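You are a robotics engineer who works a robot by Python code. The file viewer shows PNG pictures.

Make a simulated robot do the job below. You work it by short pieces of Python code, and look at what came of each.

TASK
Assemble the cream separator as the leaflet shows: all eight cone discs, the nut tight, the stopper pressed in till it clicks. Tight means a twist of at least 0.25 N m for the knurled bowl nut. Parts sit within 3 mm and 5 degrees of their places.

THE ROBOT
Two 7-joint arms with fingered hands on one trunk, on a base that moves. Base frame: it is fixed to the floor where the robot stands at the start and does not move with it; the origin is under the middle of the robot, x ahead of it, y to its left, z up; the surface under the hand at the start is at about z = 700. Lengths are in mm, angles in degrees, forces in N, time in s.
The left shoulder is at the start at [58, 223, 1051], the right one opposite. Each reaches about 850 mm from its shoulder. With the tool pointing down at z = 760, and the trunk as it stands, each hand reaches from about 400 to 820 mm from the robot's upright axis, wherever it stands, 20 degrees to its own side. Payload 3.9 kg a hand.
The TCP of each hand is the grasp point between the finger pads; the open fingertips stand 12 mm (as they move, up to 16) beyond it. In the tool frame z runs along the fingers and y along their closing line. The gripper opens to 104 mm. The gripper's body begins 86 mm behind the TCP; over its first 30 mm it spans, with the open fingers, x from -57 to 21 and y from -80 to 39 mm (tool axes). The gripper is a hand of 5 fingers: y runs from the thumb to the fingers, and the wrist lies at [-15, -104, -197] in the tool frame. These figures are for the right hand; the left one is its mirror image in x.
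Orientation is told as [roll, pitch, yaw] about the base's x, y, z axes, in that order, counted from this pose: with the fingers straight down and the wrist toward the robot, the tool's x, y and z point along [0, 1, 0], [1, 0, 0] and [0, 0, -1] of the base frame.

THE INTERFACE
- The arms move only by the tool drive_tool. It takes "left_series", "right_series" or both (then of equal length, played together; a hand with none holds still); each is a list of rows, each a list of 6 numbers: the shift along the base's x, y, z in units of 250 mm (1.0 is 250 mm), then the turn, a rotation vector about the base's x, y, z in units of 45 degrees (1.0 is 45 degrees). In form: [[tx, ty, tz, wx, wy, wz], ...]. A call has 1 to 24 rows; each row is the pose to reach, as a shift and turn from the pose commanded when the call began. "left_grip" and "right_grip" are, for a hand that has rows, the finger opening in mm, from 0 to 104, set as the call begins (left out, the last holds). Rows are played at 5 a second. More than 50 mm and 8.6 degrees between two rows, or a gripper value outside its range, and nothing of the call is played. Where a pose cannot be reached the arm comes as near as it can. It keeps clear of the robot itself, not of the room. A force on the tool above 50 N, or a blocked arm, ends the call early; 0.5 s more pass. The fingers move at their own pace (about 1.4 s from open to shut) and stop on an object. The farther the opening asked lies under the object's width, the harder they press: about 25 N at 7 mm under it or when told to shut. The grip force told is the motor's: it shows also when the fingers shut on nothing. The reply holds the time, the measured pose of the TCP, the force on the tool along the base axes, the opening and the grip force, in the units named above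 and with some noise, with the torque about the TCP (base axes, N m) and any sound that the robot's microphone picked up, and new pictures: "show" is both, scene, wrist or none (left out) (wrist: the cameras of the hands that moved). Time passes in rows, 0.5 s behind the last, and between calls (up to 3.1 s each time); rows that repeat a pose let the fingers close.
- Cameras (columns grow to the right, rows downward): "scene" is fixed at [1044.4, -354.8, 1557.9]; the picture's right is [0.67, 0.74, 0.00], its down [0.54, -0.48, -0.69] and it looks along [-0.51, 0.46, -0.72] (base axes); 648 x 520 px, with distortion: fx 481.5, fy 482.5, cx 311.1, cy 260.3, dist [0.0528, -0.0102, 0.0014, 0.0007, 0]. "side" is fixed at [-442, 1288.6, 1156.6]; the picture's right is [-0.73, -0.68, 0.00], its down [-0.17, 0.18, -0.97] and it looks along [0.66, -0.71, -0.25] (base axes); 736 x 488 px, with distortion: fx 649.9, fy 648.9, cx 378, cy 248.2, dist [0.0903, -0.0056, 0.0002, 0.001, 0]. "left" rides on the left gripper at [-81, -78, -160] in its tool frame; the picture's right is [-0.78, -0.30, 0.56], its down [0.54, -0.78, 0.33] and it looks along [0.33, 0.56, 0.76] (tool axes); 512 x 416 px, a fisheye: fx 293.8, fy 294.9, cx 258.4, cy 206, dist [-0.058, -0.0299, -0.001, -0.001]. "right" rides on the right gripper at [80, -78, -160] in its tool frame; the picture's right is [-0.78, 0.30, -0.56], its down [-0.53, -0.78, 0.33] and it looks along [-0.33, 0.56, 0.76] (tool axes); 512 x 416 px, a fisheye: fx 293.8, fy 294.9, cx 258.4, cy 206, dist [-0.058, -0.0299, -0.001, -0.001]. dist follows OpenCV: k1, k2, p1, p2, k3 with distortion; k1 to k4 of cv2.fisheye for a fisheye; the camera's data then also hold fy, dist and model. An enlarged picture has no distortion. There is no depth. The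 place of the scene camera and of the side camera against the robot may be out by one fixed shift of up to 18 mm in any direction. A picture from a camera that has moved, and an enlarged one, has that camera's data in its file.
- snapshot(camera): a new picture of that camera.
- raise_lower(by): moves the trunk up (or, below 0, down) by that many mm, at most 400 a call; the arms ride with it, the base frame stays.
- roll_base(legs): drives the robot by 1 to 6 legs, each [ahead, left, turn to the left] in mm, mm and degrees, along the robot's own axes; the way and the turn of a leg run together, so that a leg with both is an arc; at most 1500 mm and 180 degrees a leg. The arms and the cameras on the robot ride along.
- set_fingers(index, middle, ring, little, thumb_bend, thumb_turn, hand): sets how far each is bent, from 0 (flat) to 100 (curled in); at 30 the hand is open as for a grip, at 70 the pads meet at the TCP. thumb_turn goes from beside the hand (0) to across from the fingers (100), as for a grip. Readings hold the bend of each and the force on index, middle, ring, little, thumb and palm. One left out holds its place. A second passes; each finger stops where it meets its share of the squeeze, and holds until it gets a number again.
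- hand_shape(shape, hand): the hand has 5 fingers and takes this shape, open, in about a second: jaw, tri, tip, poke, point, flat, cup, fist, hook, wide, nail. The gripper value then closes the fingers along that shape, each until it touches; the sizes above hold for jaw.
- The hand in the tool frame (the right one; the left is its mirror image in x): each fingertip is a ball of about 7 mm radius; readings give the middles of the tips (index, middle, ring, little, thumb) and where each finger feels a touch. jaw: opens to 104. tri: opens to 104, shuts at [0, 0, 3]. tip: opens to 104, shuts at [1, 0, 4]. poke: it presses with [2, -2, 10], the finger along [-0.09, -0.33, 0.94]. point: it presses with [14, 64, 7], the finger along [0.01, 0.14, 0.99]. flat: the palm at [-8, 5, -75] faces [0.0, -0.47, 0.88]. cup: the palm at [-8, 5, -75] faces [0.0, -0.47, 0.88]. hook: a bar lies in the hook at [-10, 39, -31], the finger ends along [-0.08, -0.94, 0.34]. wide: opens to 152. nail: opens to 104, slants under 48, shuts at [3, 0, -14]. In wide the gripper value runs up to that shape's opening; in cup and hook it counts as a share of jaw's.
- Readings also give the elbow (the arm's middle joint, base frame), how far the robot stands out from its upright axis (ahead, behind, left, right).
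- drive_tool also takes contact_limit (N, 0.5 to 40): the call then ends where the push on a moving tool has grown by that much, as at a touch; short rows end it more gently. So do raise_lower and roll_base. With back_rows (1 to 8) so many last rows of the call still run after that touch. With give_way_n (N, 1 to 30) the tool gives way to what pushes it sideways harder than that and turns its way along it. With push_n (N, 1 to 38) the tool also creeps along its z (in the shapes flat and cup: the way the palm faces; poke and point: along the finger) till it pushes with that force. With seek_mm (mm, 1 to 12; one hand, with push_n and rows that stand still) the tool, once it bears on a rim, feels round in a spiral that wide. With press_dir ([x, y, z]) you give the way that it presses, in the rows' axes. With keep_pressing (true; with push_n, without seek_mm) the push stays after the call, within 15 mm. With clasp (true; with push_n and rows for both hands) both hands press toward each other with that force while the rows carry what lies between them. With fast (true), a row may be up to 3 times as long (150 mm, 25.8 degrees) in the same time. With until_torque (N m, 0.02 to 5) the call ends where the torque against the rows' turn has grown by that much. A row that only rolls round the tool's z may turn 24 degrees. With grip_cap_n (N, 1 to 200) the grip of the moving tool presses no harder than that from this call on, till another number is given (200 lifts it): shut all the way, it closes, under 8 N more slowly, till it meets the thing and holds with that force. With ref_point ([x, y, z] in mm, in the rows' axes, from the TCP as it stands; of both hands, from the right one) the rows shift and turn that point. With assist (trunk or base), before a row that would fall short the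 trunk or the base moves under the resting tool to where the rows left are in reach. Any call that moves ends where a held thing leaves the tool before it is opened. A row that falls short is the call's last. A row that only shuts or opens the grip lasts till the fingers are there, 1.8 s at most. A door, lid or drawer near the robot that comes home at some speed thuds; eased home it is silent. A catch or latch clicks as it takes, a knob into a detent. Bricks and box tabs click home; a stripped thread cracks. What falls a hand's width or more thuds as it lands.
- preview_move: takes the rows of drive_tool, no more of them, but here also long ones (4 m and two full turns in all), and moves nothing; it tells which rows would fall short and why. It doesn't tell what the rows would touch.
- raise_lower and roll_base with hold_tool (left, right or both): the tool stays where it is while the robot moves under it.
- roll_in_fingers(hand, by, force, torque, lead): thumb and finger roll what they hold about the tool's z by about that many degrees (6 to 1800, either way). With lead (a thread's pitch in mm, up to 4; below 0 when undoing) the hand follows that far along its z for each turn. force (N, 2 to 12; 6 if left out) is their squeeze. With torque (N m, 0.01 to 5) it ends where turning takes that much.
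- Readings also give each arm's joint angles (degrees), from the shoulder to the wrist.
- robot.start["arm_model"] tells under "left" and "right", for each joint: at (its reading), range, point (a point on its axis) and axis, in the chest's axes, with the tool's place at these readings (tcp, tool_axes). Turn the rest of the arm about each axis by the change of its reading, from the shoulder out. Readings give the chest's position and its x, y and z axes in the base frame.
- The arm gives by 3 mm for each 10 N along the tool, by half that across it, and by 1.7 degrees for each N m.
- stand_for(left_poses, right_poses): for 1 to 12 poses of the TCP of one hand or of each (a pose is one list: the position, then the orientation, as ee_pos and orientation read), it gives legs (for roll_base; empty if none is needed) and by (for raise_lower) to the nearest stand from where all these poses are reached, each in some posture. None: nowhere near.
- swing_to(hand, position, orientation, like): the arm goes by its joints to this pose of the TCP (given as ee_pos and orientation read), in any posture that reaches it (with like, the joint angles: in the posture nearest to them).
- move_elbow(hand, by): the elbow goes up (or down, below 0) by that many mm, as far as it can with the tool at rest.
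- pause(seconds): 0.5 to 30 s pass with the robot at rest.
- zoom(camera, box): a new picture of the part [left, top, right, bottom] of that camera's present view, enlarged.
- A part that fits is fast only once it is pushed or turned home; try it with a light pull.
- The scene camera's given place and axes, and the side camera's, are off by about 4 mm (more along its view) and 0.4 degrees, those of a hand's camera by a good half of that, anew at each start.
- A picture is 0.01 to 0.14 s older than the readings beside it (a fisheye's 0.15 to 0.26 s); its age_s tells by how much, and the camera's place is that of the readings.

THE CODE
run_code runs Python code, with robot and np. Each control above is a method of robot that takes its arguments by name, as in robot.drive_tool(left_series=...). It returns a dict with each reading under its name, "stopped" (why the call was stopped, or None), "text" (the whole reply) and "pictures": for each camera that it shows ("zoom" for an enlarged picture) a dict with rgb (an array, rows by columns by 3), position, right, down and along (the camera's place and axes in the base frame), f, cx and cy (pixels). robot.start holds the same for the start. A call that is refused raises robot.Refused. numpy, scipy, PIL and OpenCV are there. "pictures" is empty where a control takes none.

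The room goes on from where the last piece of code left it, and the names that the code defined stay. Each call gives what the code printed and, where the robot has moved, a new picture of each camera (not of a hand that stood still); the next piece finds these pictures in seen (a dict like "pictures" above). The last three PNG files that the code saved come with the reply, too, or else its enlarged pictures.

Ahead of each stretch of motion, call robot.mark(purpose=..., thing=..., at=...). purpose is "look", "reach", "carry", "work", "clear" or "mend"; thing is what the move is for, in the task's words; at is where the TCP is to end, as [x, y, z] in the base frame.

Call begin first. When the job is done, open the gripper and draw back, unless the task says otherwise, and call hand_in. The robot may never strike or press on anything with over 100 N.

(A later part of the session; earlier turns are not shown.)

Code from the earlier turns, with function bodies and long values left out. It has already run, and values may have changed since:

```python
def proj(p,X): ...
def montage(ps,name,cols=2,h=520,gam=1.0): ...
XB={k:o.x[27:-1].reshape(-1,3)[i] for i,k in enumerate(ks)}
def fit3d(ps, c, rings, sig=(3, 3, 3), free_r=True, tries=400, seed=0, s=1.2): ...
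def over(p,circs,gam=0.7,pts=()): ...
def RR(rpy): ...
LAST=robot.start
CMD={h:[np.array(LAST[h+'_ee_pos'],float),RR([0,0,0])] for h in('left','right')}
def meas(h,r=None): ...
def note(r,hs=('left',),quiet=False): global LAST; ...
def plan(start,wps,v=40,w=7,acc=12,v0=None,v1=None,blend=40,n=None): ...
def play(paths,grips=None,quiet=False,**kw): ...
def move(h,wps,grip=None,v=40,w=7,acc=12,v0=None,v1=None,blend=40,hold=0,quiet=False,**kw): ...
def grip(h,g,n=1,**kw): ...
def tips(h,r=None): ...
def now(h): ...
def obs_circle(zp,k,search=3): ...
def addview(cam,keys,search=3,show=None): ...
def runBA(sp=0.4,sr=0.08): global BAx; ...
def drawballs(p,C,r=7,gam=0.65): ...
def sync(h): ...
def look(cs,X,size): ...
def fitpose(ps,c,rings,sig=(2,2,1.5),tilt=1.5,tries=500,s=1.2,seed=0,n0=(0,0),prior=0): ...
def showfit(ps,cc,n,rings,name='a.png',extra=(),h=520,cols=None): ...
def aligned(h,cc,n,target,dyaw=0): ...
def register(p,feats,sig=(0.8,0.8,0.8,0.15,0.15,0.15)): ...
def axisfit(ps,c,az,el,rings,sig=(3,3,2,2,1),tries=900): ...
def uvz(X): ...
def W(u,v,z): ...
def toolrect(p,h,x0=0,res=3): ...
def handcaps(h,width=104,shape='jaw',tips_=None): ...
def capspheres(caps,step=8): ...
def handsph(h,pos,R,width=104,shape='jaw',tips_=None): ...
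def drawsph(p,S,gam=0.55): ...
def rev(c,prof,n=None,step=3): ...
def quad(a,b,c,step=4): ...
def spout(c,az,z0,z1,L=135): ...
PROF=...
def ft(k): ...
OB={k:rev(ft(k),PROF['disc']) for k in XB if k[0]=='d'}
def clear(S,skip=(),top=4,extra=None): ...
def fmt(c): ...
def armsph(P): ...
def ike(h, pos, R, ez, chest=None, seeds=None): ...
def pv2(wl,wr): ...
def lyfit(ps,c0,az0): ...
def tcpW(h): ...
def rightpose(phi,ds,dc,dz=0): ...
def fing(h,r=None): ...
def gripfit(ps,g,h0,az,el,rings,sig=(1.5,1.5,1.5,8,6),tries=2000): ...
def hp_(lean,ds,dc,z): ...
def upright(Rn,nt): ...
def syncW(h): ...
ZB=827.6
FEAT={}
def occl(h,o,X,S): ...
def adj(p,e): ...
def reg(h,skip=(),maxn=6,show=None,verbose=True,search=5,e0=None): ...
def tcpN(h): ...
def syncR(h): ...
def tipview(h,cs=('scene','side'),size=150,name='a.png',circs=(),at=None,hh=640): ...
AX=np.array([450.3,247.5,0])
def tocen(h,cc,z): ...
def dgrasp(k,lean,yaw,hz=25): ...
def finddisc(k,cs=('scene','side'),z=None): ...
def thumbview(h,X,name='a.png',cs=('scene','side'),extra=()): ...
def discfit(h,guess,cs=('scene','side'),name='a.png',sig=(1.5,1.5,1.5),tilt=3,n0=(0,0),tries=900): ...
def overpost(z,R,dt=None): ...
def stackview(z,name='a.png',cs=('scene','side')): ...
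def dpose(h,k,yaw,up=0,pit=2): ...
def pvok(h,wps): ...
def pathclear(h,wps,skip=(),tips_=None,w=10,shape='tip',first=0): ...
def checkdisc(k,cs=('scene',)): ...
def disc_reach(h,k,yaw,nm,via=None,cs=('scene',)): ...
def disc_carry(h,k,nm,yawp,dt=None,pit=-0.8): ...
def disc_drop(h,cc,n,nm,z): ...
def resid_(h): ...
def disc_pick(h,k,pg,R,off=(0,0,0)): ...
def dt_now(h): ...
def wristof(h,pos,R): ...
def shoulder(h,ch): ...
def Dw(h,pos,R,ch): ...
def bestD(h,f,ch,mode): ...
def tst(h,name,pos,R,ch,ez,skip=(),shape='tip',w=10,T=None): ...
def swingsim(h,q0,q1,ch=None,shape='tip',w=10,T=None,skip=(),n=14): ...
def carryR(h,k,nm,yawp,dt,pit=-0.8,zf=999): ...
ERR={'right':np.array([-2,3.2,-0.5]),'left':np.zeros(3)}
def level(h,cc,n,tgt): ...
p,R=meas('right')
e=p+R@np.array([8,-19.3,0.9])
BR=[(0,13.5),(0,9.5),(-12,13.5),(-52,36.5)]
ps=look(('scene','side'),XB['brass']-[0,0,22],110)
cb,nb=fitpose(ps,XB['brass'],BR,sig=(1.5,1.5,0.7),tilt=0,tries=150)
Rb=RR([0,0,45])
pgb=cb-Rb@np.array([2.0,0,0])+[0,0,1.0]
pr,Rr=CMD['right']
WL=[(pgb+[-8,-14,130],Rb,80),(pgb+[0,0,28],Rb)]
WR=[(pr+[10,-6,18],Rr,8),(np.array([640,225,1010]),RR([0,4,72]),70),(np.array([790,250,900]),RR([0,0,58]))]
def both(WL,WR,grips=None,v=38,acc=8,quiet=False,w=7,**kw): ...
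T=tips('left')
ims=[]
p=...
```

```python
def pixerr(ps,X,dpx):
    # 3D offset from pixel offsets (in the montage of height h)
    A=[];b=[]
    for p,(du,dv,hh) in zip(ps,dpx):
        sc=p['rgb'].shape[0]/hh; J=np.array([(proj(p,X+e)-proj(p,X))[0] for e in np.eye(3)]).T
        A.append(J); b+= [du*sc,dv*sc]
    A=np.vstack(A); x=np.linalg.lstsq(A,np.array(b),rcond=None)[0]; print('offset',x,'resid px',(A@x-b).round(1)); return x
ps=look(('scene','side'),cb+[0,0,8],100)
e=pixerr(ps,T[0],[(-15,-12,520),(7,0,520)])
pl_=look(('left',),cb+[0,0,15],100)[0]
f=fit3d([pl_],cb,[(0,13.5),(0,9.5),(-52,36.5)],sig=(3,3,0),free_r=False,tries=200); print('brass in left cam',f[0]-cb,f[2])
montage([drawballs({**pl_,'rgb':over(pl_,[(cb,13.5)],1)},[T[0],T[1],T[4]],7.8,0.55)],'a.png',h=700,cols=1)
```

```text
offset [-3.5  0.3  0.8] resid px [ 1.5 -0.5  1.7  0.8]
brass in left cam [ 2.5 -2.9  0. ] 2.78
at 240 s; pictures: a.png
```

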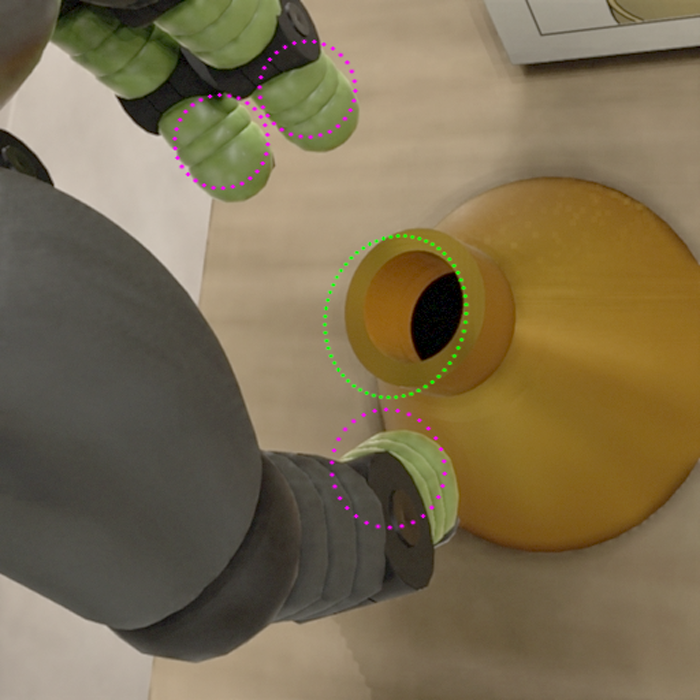

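```python
ERR['left']=np.array([-3,1.5,0.5])
pgb=cb-Rb@np.array([-0.3,-1.2,0])+[0,0,-2.0]-ERR['left']
r=move('left',[(pgb+[0,0,14],Rb,4),(pgb,Rb)],v=8,acc=4,v0=4,v1=2,quiet=False); assert not r['stopped']
r=grip('left',0,6,grip_cap_n=7); fing('left')
ps=look(('scene','side'),cb-[0,0,10],90); c2,n2=fitpose(ps,cb,BR,sig=(1.5,1.5,0.5),tilt=1,tries=200); showfit(ps,c2,n2,BR,'a.png',cols=2,h=500)
p,R=meas('left'); print('in tool',R.T@(c2-p))
```

```text
t=241.6 stopped=None
 left pos [400.1, 736.1, 749.1] rpy [0.0, -0.1, 44.9] (cmd [401.2 735.6 749.8] [ 0.  0. 45.]) F [-0.6, 0.9, 0.7] T [0.02, 0.02, -0.03] w 46.7 gf 0.0
   ff [0.0, 0.0, 0.0, 0.1, 0.0, 0.0] q [50.2, 45.9, -55.3, 74.9, 43.0, -50.6, 33.0] elbow [39.6, 554.0, 992.8]
 chest [169.4, 72.5, 1150.1] ["left joints allow a turn about the tool's z of: [70.0, -100.0]"]
t=243.9 stopped=None
 left pos [399.9, 735.9, 748.9] rpy [0.0, -0.1, 44.9] (cmd [401.2 735.6 749.8] [ 0.  0. 45.]) F [-0.5, -0.3, -0.5] T [-0.03, -0.01, 0.01] w 18.4 gf 4.8
   ff [2.4, 2.0, 0.0, 0.1, 4.3, 0.1] q [50.1, 45.9, -55.3, 74.9, 42.9, -50.6, 33.1] elbow [39.6, 554.0, 992.8]
 chest [169.3, 72.5, 1150.1] ["left joints allow a turn about the tool's z of: [70.0, -100.0]"]
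 tips [[-8.5, 14.5, 4.3], [7.4, 16.6, 4.2], [24.3, -7.1, -62.0], [35.0, -8.0, -68.3], [0.1, -20.1, 3.4]] 
 touch [[-5.8, 10.2, 3.7], [5.0, 12.3, 3.7], None, None, [0.6, -13.7, 2.4]] ff [2.4, 2.0, 0.0, 0.1, 4.3, 0.1] bend [64.0, 63.0, 100.0, 100.0, 62.0, 100.0]
fit [395.67, 735.47, 752.24] tilt [0.16, 0.2] score 2.74
in tool [ 2.7 -3.3 -3.4]
at 244 s; pictures: scene, left, side, a.png
```

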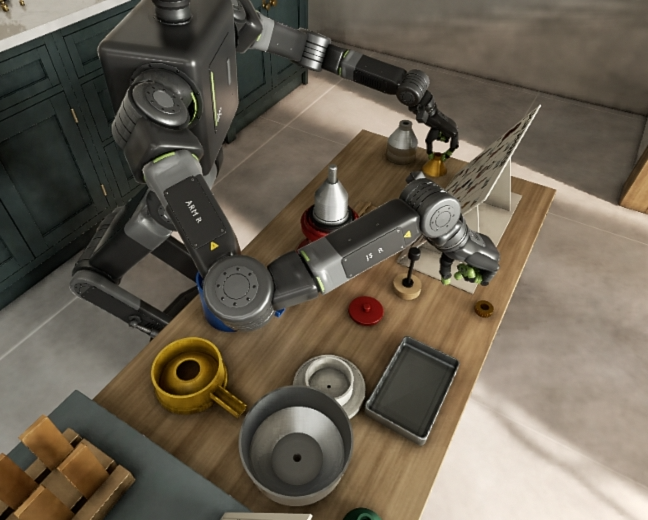

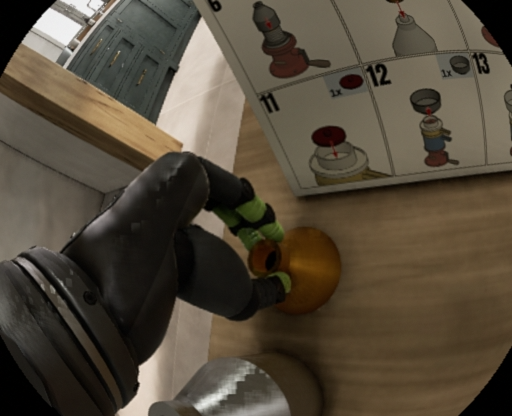

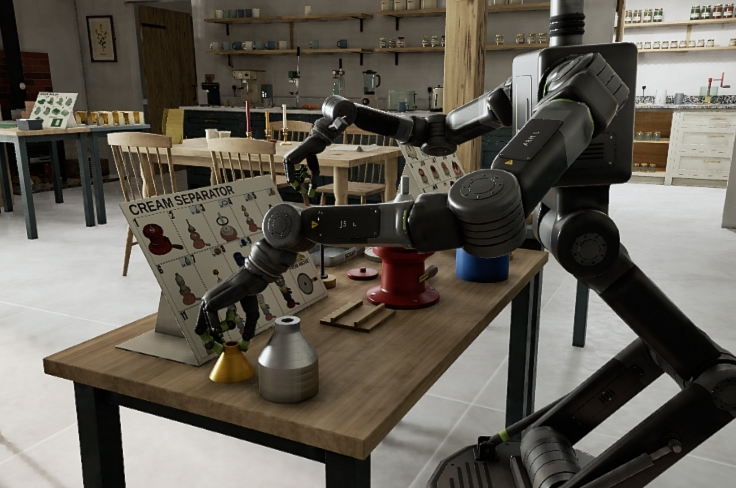

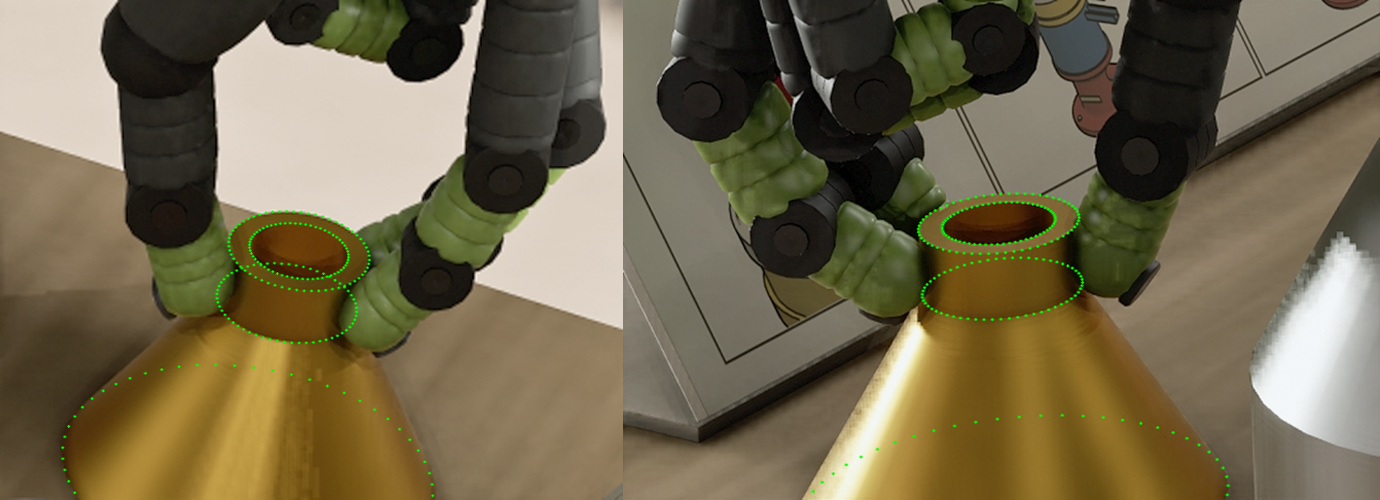

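```python
bt=np.array([-0.5,-2.2,-2.9]); Rp=RR([0,0,-10]); p0,Rc=CMD['left']
def tcp_for(h,X,R,t): return np.array(X,float)-R@t-ERR[h]
top=tcp_for('left',[AX[0],AX[1],1046],Rp,bt)
WP=[(p0+[0,0,90],Rc,40),(np.array([412,470,1040]),RR([0,0,12]),120),(top,Rp,18),(tcp_for('left',[AX[0],AX[1],1003],Rp,bt),Rp)]
OB.pop('brass',None); FEAT.pop('brass',None)
print(pathclear('left',WP,[],None,w=20,shape='tri')); assert pvok('left',WP)
robot.mark(purpose='carry',thing='brass top disc',at=[float(x) for x in tcp_for('left',[AX[0],AX[1],953.6],Rp,bt)])
r=move('left',WP,v=38,acc=8); fing('left')
ps=look(('scene','side'),[AX[0],AX[1],982],120); cc,n=fitpose(ps,[AX[0],AX[1],1003],BR,sig=(2,2,1.5),tilt=2.5,tries=700); showfit(ps,cc,n,BR,'a.png',cols=2,h=500)
p,R=meas('left'); print('in tool',R.T@(cc-p),cc-AX if len(AX)==3 else cc[:2]-AX)
```

```text
(17.7, 'stack', 45)
t=249.0 stopped=None
 left pos [455.5, 243.5, 1000.7] rpy [0.0, -0.1, -9.9] (cmd [455.6 246.1 999.6] [  0.   0. -10.]) F [-0.3, 0.4, 1.0] T [0.01, 0.01, 0.06] w 19.0 gf 6.7
   ff [3.7, 2.9, 0.1, 0.1, 6.3, 0.1] q [77.9, 16.2, -65.4, 129.4, 59.7, -92.9, 51.0] elbow [232.9, 525.3, 1069.0]
 chest [170.0, 71.2, 1150.6] ["left joints allow a turn about the tool's z of: [220.0, -120.0]"]
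 tips [[-8.5, 14.5, 4.3], [9.3, 16.9, 2.9], [25.3, -4.7, -65.6], [36.9, -4.8, -70.1], [-0.6, -19.4, 3.2]] 
 touch [[-5.6, 10.2, 4.0], [5.5, 11.7, 3.7], None, None, [-0.1, -13.6, 2.4]] ff [3.7, 2.9, 0.1, 0.1, 6.3, 0.1] bend [65.0, 64.0, 100.0, 100.0, 61.0, 100.0]
fit [452.59, 246.72, 1002.48] tilt [0.64, -1.07] score 1.92
in tool [ 2.7 -3.4 -1.8] [   2.3   -0.8 1002.5]
at 249 s; pictures: scene, left, side, a.png
```

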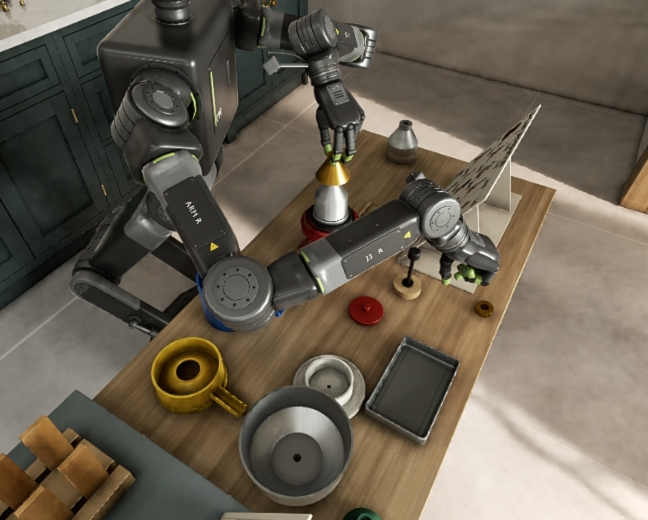

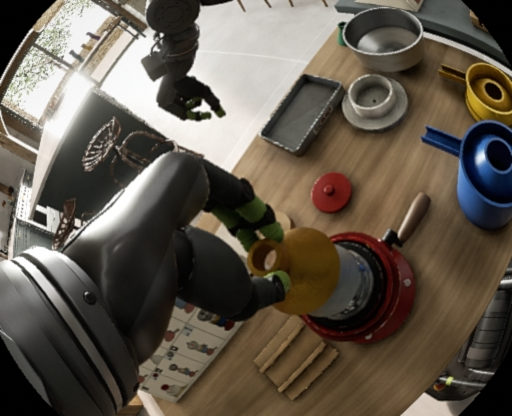

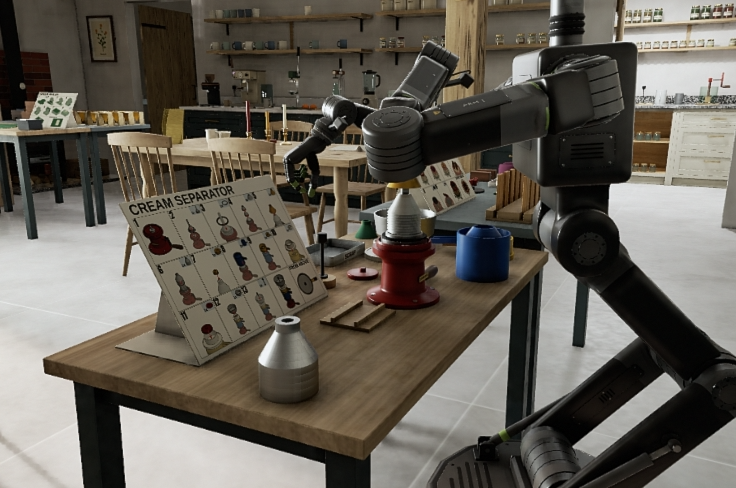

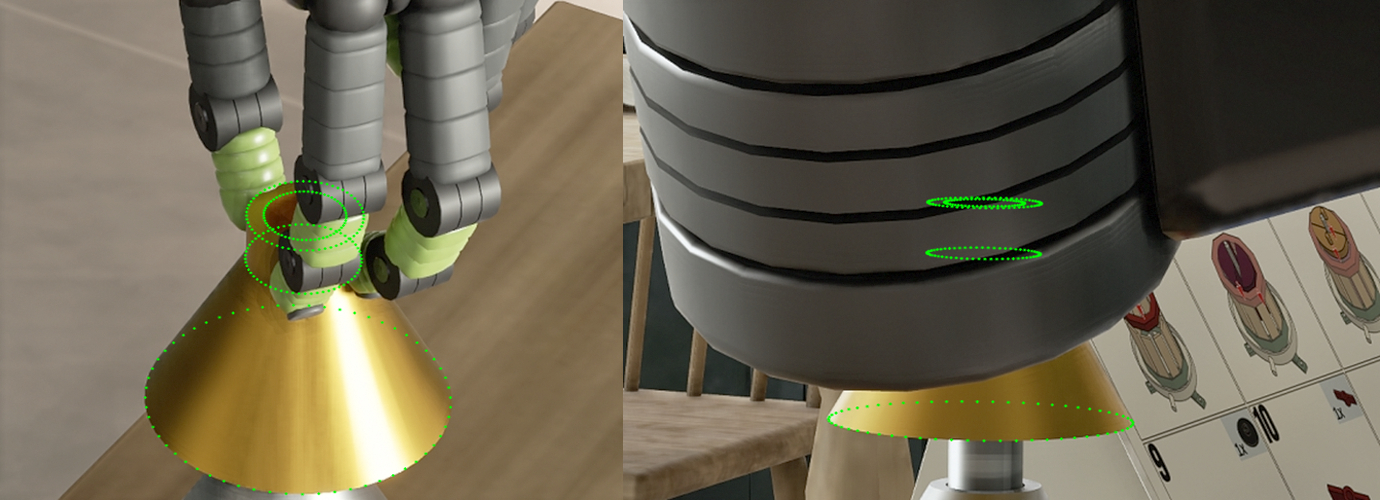

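```python
hole=cc-n*15; dxy=np.r_[AX[:2]-hole[:2],0]; p0=CMD['left'][0]
r=move('left',[(p0+dxy+[0,0,-6],None,2),(p0+dxy+[0,0,952.3-cc[2]],None)],v=5,acc=3,v0=3,v1=2,contact_limit=3); fing('left')
ps=look(('scene','side'),[AX[0],AX[1],940],120); c2,n2=fitpose(ps,[AX[0],AX[1],953.5+max(0,meas('left')[0][2]-952)],BR,sig=(1,1,2),tilt=1.5,tries=500); showfit(ps,c2,n2,BR,'a.png',cols=2,h=500)
```

```text
t=252.1 stopped=stopped in row 11 (left hand): the force on the tool changed by as much as was asked; the commanded pose now lies on the row's line, as far along as the tool got
 left pos [453.6, 244.1, 950.2] rpy [0.0, -0.1, -9.9] (cmd [453.6 244.1 950.2] [-0.  -0.1 -9.9]) F [1.3, -0.4, 0.6] T [-0.02, -0.03, 0.0] w 18.7 gf 7.1
   ff [5.7, 3.7, 0.1, 0.0, 5.8, 0.1] q [71.9, 18.7, -70.9, 130.6, 51.7, -88.8, 49.9] elbow [216.1, 526.9, 1038.4]
 chest [170.1, 71.1, 1150.5] ["left joints allow a turn about the tool's z of: [220.0, -110.0]", "stopped in row 11 (left hand): the force on the tool changed by as much as was asked; the commanded pose now lies on the row's line, as far along as the tool got"]
 tips [[-7.3, 14.6, 4.3], [7.9, 15.5, 2.8], [25.3, -4.7, -65.6], [36.9, -4.8, -70.1], [-0.6, -19.4, 3.2]] 
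 touch [[-6.2, 9.7, 4.0], [6.3, 12.1, 3.5], None, None, [-0.8, -14.3, 2.2]] ff [5.7, 3.7, 0.1, 0.0, 5.8, 0.1] bend [65.0, 63.0, 100.0, 100.0, 61.0, 100.0]
fit [448.42, 251.37, 957.43] tilt [10.34, 7.62] score 1.52
at 252 s; pictures: scene, left, side, a.png
```

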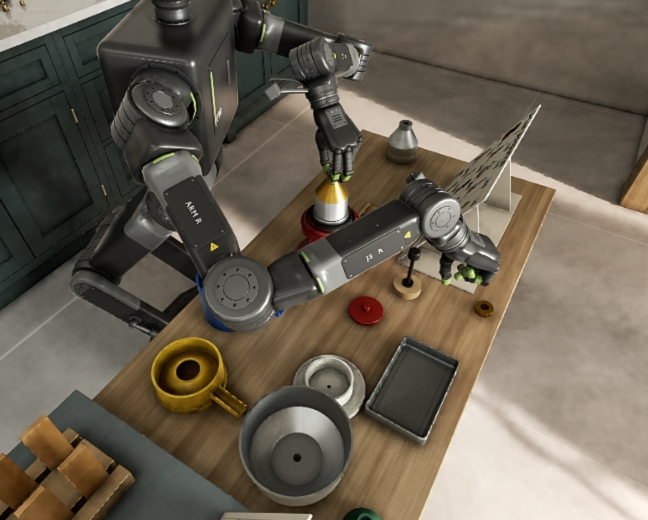

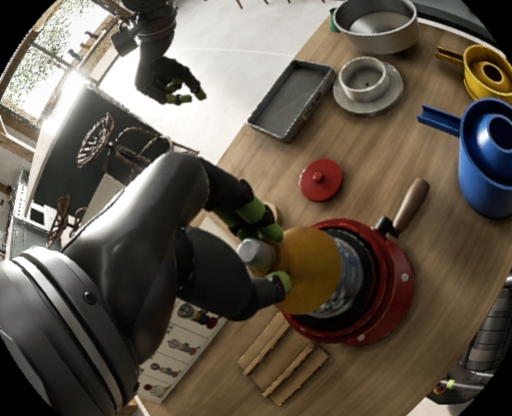

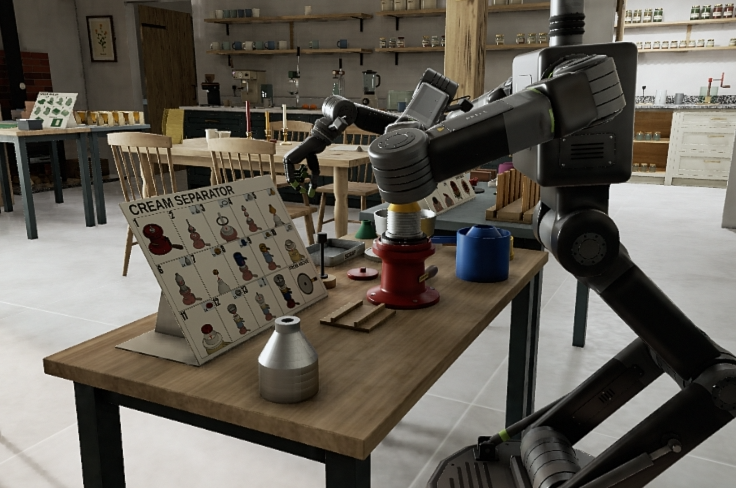

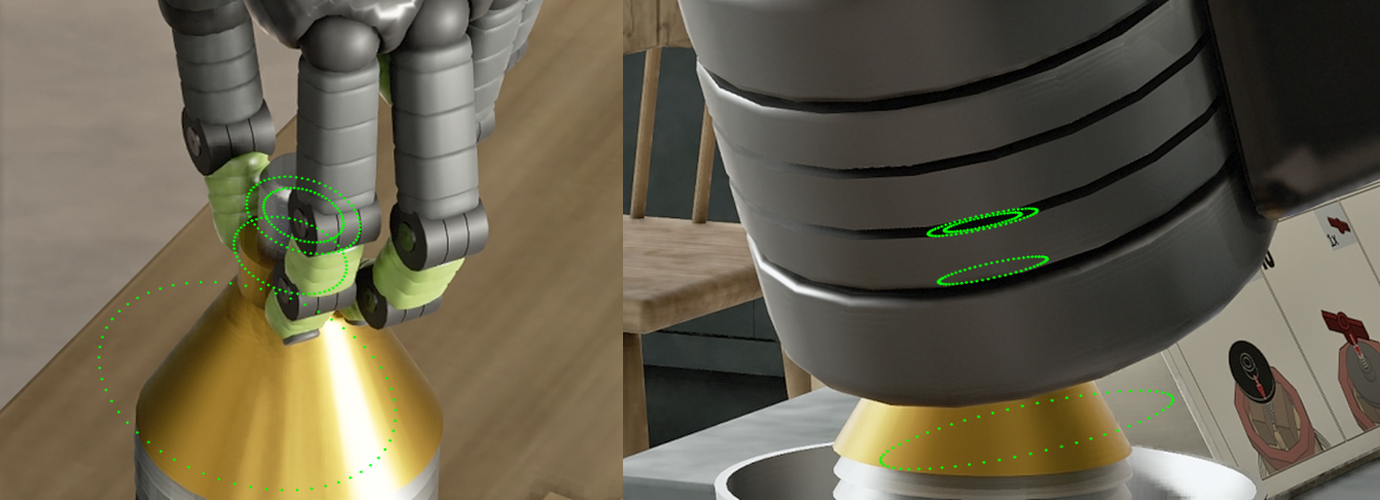

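```python
HD=[(0,19),(0,9.5),(-15,19),(-61,45.3),(-114,45.3)]
ps=look(('scene','side'),XB['hood']-[0,0,55],170); chd,_=fitpose(ps,XB['hood'],HD,sig=(1.5,1.5,0.7),tilt=0,tries=150); print(chd-XB['hood'])
OB['stack']=rev([AX[0],AX[1],ZB],[(36.5,22),(36.5,74),(13.5,114),(13.5,126),(9,126),(9,145),(0,145)])
Rh=RR([0,0,35]); ht=np.array([-0.4,-2.2,-3.8]); pgh=tcp_for('left',chd,Rh,ht)
p0,Rc=CMD['left']
robot.mark(purpose='clear',thing='brass top disc',at=[float(p0[0]),float(p0[1]),1000.])
r=grip('left',60,1,quiet=True); print(r['left_grip_width'],r['left_finger forces'])
WP=[(p0+[0,0,52],Rc,14),(np.array([330,600,960]),RR([0,0,25]),110),(pgh+[0,0,60],Rh,25),(pgh+[0,0,24],Rh)]
print(pathclear('left',WP,['hood'],None,w=60,shape='tri',first=3)); assert pvok('left',WP+[(pgh,Rh)])
robot.mark(purpose='reach',thing='hood',at=[float(x) for x in pgh])
r=move('left',WP,v=40,acc=9); fing('left')
T=tips('left')+ERR['left']; ims=[]
for p in look(('scene','side'),chd+[0,0,8],110): ims.append(drawballs({**p,'rgb':over(p,[(chd,19)],1)},[T[0],T[1],T[4]+Rh@[0,-2.6,0]],7.8,0.55))
montage(ims,'a.png',h=520,cols=2)
ps=look(('scene','side'),[AX[0],AX[1],930],150); c2,n2=fitpose(ps,[AX[0],AX[1],953.5],BR,sig=(0.7,0.7,1),tilt=0.7,tries=300); showfit(ps,c2,n2,BR,'b.png',cols=2,h=500)
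```

```text
fit [282.36, 710.64, 814.53] tilt [0.0, 0.0] score 3.41
[-0.1  0.1  0.2]
59.4 [0.0, 0.0, 0.1, 0.0, 0.0, 0.0]
(25.0, 'stack', 5)
t=258.8 stopped=None
 left pos [286.1, 713.2, 833.5] rpy [-0.1, 0.0, 34.6] (cmd [286.9 710.7 834.2] [ 0.  0. 35.]) F [0.0, -0.9, 0.0] T [-0.02, -0.02, 0.02] w 59.4 gf 0.0
   ff [0.1, 0.0, 0.1, 0.0, 0.0, 0.0] q [45.2, 72.0, -52.1, 98.9, 62.3, -48.4, 21.9] elbow [-87.8, 549.5, 1069.6]
 chest [169.0, 71.7, 1150.2] ["left joints allow a turn about the tool's z of: [160.0, -160.0]"]
 tips [[-9.6, 37.3, 4.4], [7.8, 36.9, 3.3], [25.7, -6.3, -56.3], [36.1, -7.2, -61.8], [0.1, -37.7, 3.1]] 
 touch None ff [0.1, 0.0, 0.1, 0.0, 0.0, 0.0] bend [47.0, 47.0, 95.0, 96.0, 47.0, 100.0]
fit [450.21, 247.99, 952.69] tilt [0.37, -0.49] score 1.75
at 259 s; pictures: scene, left, side, a.png, b.png
```

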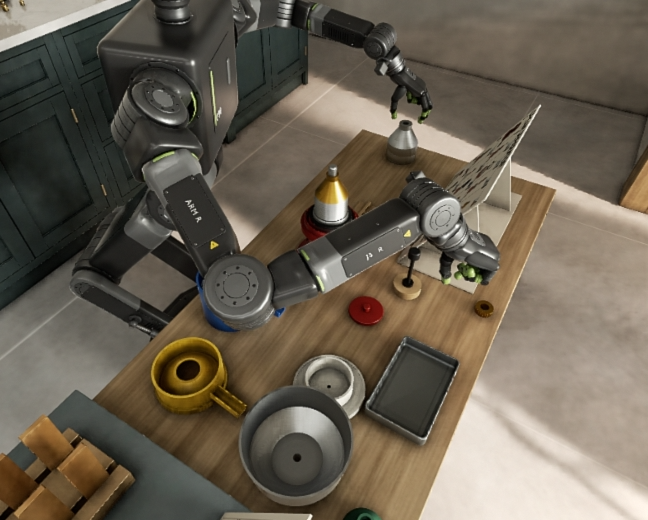

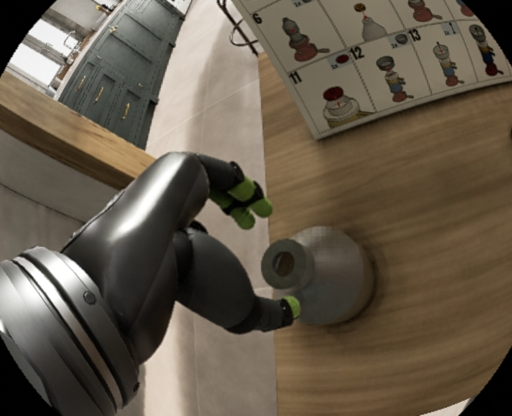

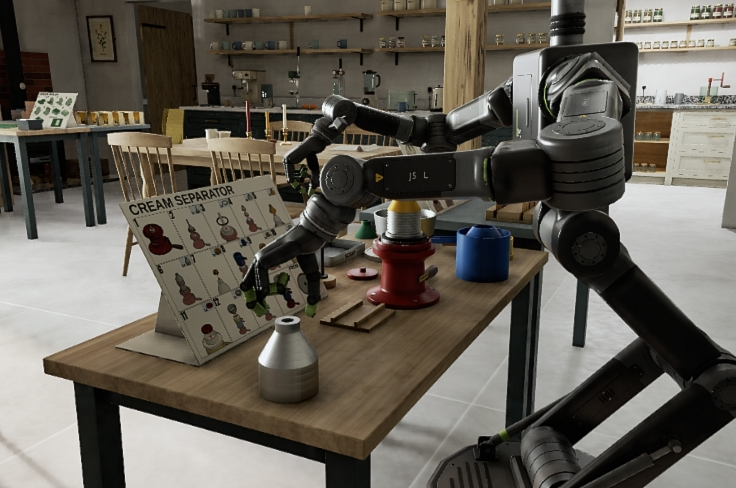

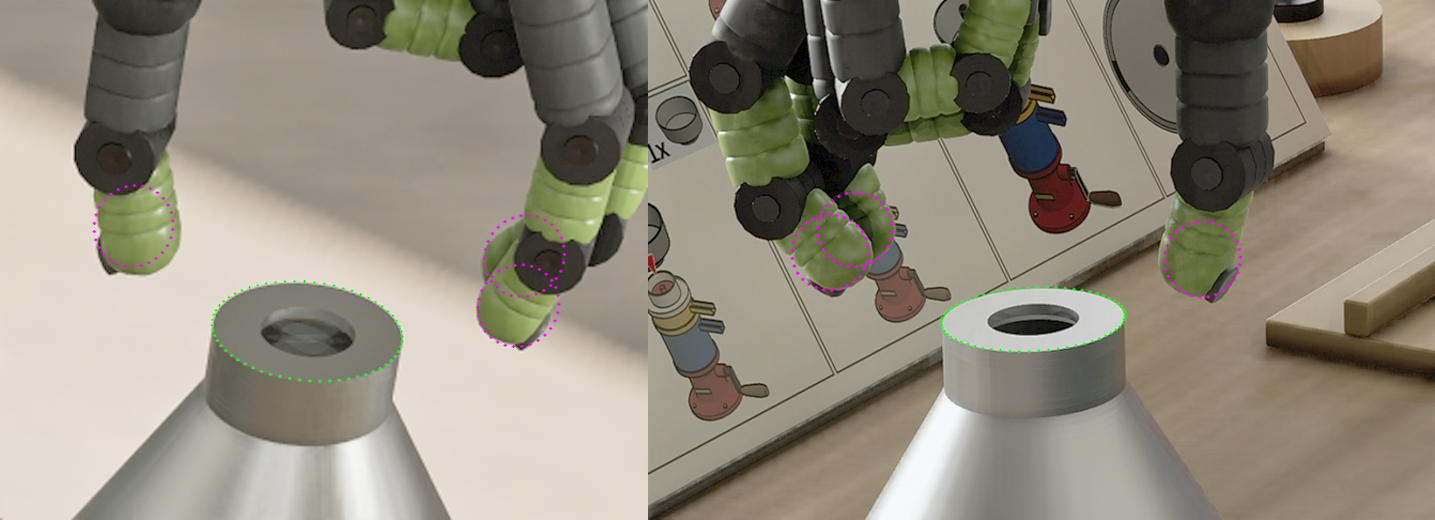

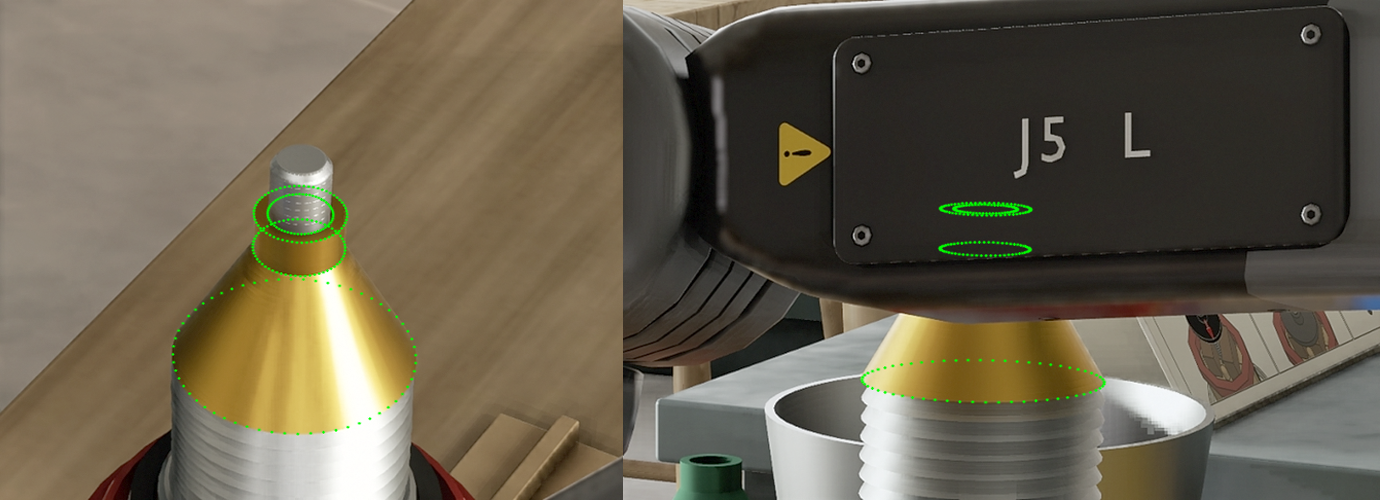

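```python
d=-(meas('left')[0]-CMD['left'][0])*np.array([0.6,0.6,0.6])
r=move('left',[(pgh+d+[0,0,12],Rh,4),(pgh+d,Rh)],v=8,acc=4,v0=4,v1=2,quiet=True); assert not r['stopped']
r=grip('left',0,7,grip_cap_n=14); fing('left')
ps=look(('scene','side'),chd-[0,0,20],110); c2,n2=fitpose(ps,chd,HD[:4],sig=(1.5,1.5,0.5),tilt=1,tries=200); showfit(ps,c2,n2,HD,'a.png',cols=2,h=500)
p,R=meas('left'); print('in tool',R.T@(c2-p-ERR['left']))
```

```text
t=262.6 stopped=None
 left pos [287.2, 710.6, 810.5] rpy [-0.1, 0.0, 34.6] (cmd [287.4 709.2 810.7] [ 0.  0. 35.]) F [0.3, -0.6, -0.3] T [0.02, -0.01, -0.02] w 30.3 gf 10.5
   ff [4.4, 4.9, 0.1, 0.0, 9.2, 0.1] q [45.6, 71.3, -55.8, 97.7, 60.4, -45.1, 23.5] elbow [-82.8, 551.3, 1066.4]
 chest [167.3, 71.6, 1149.2] ["left joints allow a turn about the tool's z of: [160.0, -170.0]"]
 tips [[-7.9, 19.6, 3.4], [8.5, 20.8, 4.3], [23.9, -6.8, -63.3], [35.5, -7.5, -68.5], [-0.2, -25.6, 3.0]] 
 touch [[-6.5, 15.9, 3.0], [7.3, 16.3, 4.1], None, None, [-0.2, -19.8, 2.9]] ff [4.4, 4.9, 0.1, 0.0, 9.2, 0.1] bend [61.0, 59.0, 100.0, 100.0, 57.0, 100.0]
fit [282.83, 710.92, 814.38] tilt [0.06, 0.1] score 3.39
in tool [-0.2 -1.8 -3.4]
at 263 s; pictures: scene, left, side, a.png
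```

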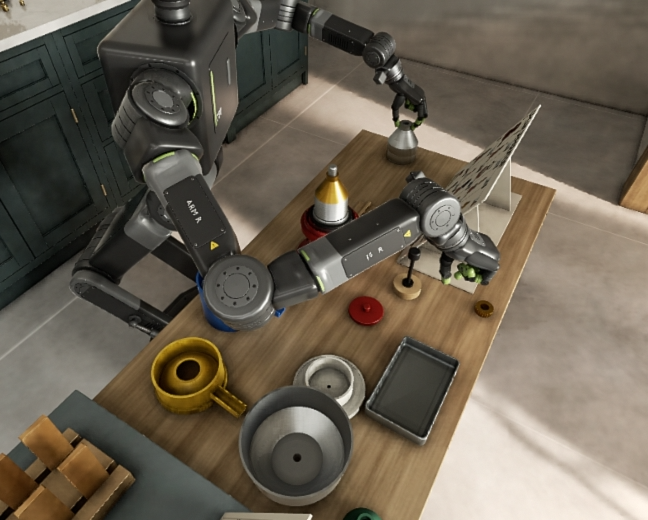

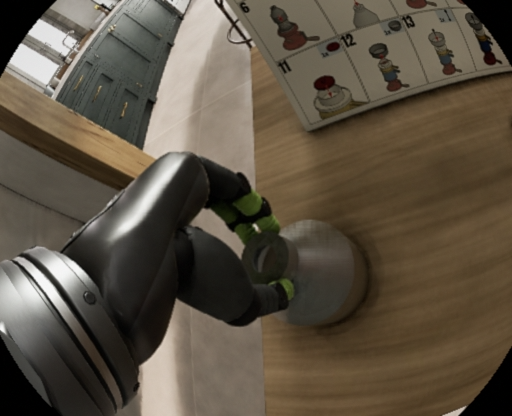

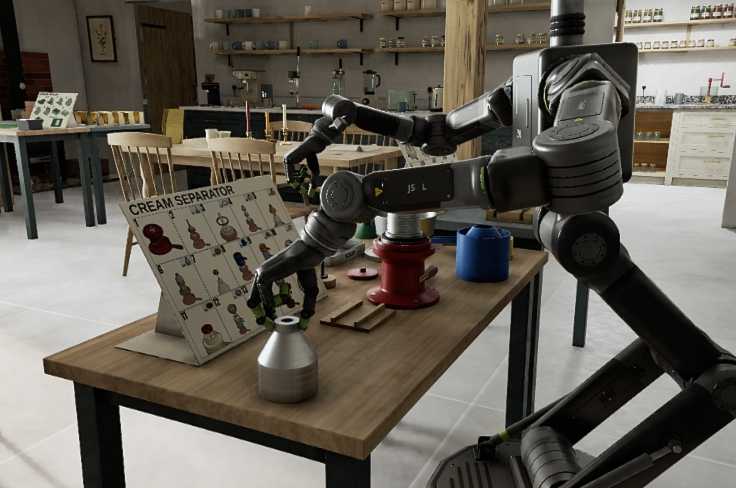

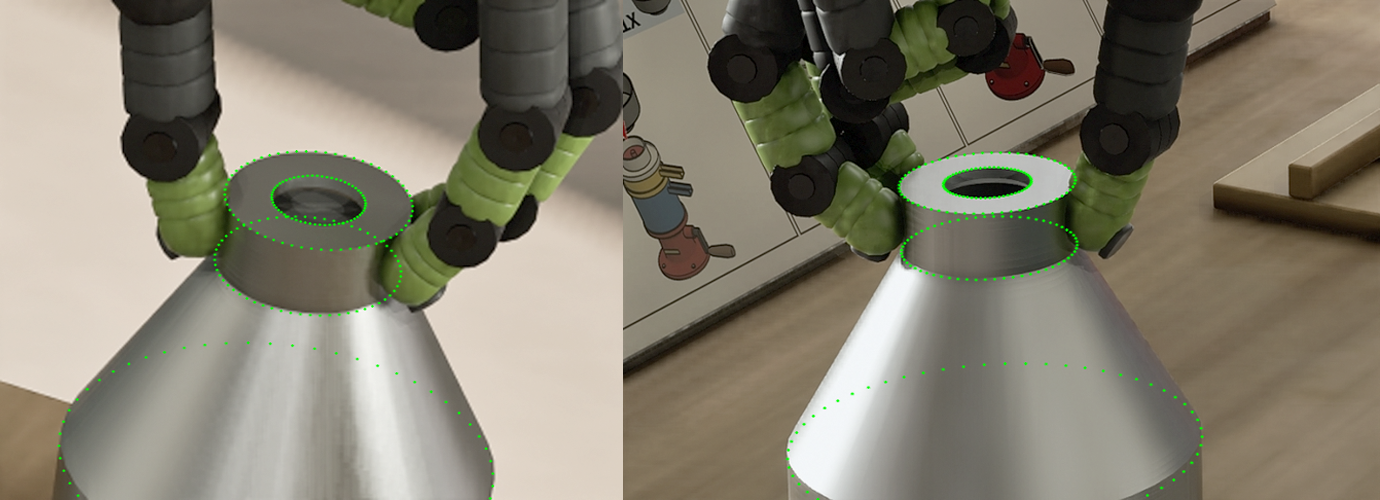

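```python
ht=np.array([-0.2,-1.8,-3.4]); Rp=RR([0,0,-12])
robot.mark(purpose='carry',thing='hood',at=[float(x) for x in tcp_for('left',[AX[0],AX[1],958.6],Rp,ht)])
p0,Rc=CMD['left']
r=move('left',[(p0+[0,0,16],Rc)],v=8,acc=4,v0=3,v1=3,hold=2); fing('left'); print(r.get('left_mean force'))
ps=look(('scene','side'),chd+[0,0,-35],160); c2,n2=fitpose(ps,c2+[0,0,15],HD,sig=(1,1,1.5),tilt=1.5,tries=300); showfit(ps,c2,n2,HD,'a.png',cols=2,h=500)
p,R=meas('left'); print('in tool',R.T@(c2-p-ERR['left']))
```

```text
t=263.7 stopped=None
 left pos [285.2, 711.1, 826.7] rpy [0.0, 0.0, 34.6] (cmd [287.4 709.2 826.7] [ 0.  0. 35.]) F [0.1, 0.1, -1.5] T [-0.02, 0.02, 0.02] w 29.7 gf 13.9
   ff [5.0, 7.1, 0.0, 0.0, 12.0, 0.0] q [46.7, 72.3, -55.0, 98.9, 61.8, -47.0, 23.0] elbow [-90.5, 551.2, 1067.8]
 chest [167.3, 72.0, 1149.2] ["left joints allow a turn about the tool's z of: [160.0, -160.0]"]
 tips [[-8.6, 18.7, 3.5], [8.5, 20.8, 4.3], [26.3, -4.7, -66.3], [37.1, -5.7, -69.9], [0.5, -24.3, 3.6]] 
 touch [[-5.0, 15.2, 3.8], [8.8, 17.2, 3.1], None, None, [-0.6, -19.0, 2.7]] ff [5.0, 7.1, 0.0, 0.0, 12.0, 0.0] bend [61.0, 59.0, 100.0, 100.0, 57.0, 100.0]
[0.08, -0.34, -1.66]
fit [281.83, 711.68, 830.51] tilt [-0.01, 0.21] score 3.07
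in tool [-0.5 -0.8 -3.3]
at 264 s; pictures: scene, left, side, a.png
```

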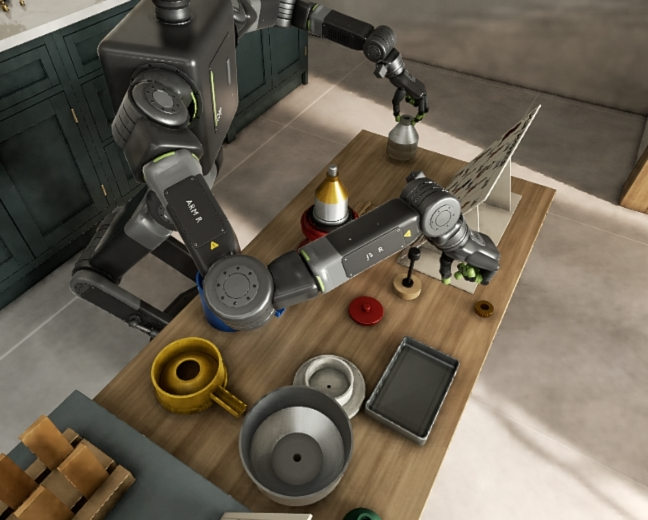

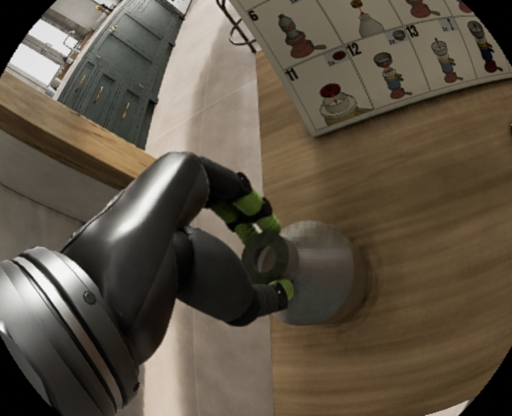

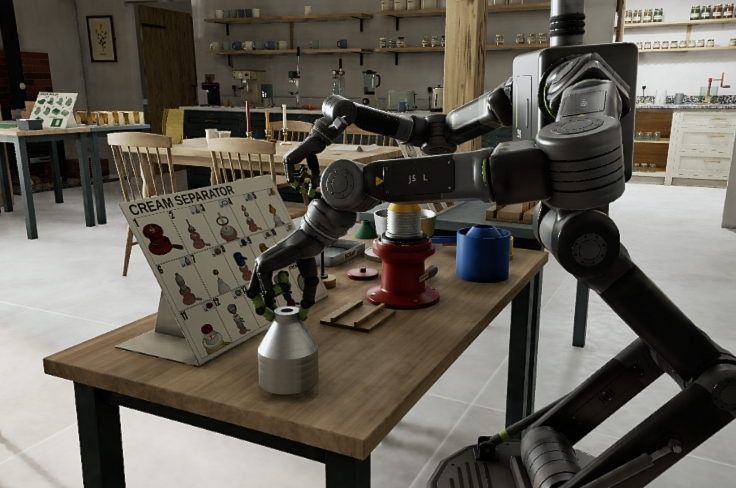

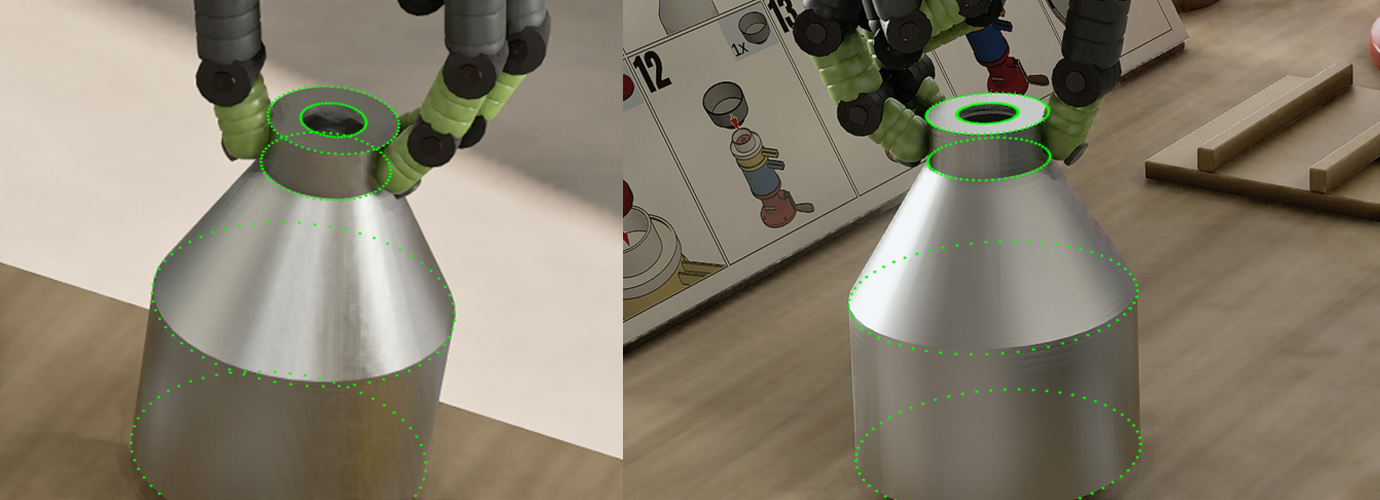

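```python
Rp=RR([0,0,-20]); p0,Rc=CMD['left']; ht=np.array([-0.3,-1.3,-3.2]); ERR['left']=np.array([-2.4,1.2,0.2])
top=tcp_for('left',[AX[0],AX[1],1103],Rp,ht)
WP=[(p0+[8,-20,70],Rc,40),(np.array([385,450,1096]),RR([0,0,3]),120),(top,Rp,16),(tcp_for('left',[AX[0],AX[1],1036],Rp,ht),Rp)]
OB.pop('hood',None); FEAT.pop('hood',None)
def objclear(h,WP,prof,t,H,skip=(),first=0,step=8):
    P=rev([0,0,-H],prof,step=step); best=(999,)
    for i,(p,R) in enumerate(plan(CMD[h],WP,v=12)):
        if i<first: continue
        c=clear(np.c_[P+p+R@t+ERR[h],np.zeros(len(P))],skip,2)
        c=[x for x in c if x[0]!='table'][0]
        if c[1]<best[0]: best=(round(c[1],1),c[0],i,(p+R@t).round())
    return best
print(objclear('left',WP,PROF['hood'],ht,114)); assert pvok('left',WP)
r=move('left',WP,v=34,acc=7); fing('left')
ps=look(('scene','side'),[AX[0],AX[1],978],180); cc,n=fitpose(ps,[AX[0],AX[1],1036],HD,sig=(2,2,1.5),tilt=2,tries=700); showfit(ps,cc,n,HD,'a.png',cols=2,h=500)
p,R=meas('left'); print('in tool',R.T@(cc-p-ERR['left']),cc[:2]-AX[:2],(cc-n*114)[:2]-AX[:2])
```

```text
(15.6, 'stack', 45, array([ 435.,  299., 1102.]))
t=269.6 stopped=None
 left pos [453.3, 248.4, 1033.3] rpy [0.1, 0.0, -20.0] (cmd [ 454.   246.1 1032.6] [  0.   0. -20.]) F [-0.7, 0.5, -2.0] T [0.01, -0.03, 0.0] w 29.5 gf 13.2
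   ff [6.2, 7.4, 0.0, 0.0, 12.7, 0.1] q [83.3, 18.5, -62.3, 126.4, 71.3, -87.8, 40.4] elbow [227.5, 536.2, 1099.9]
 chest [169.9, 70.6, 1147.5] ["left joints allow a turn about the tool's z of: [200.0, -140.0]"]
 tips [[-9.1, 19.8, 2.9], [8.5, 20.8, 4.3], [26.3, -4.7, -66.3], [37.1, -5.7, -69.9], [0.5, -24.3, 3.6]] 
 touch [[-5.8, 15.1, 2.6], [8.0, 16.7, 3.6], None, None, [0.2, -19.3, 3.0]] ff [6.2, 7.4, 0.0, 0.0, 12.7, 0.1] bend [61.0, 60.0, 100.0, 100.0, 57.0, 100.0]
fit [450.12, 249.54, 1037.99] tilt [-0.39, 0.43] score 1.66
in tool [-0.3 -0.7 -4.5] [-0.2  2. ] [0.6 1.2]
at 270 s; pictures: scene, left, side, a.png
```

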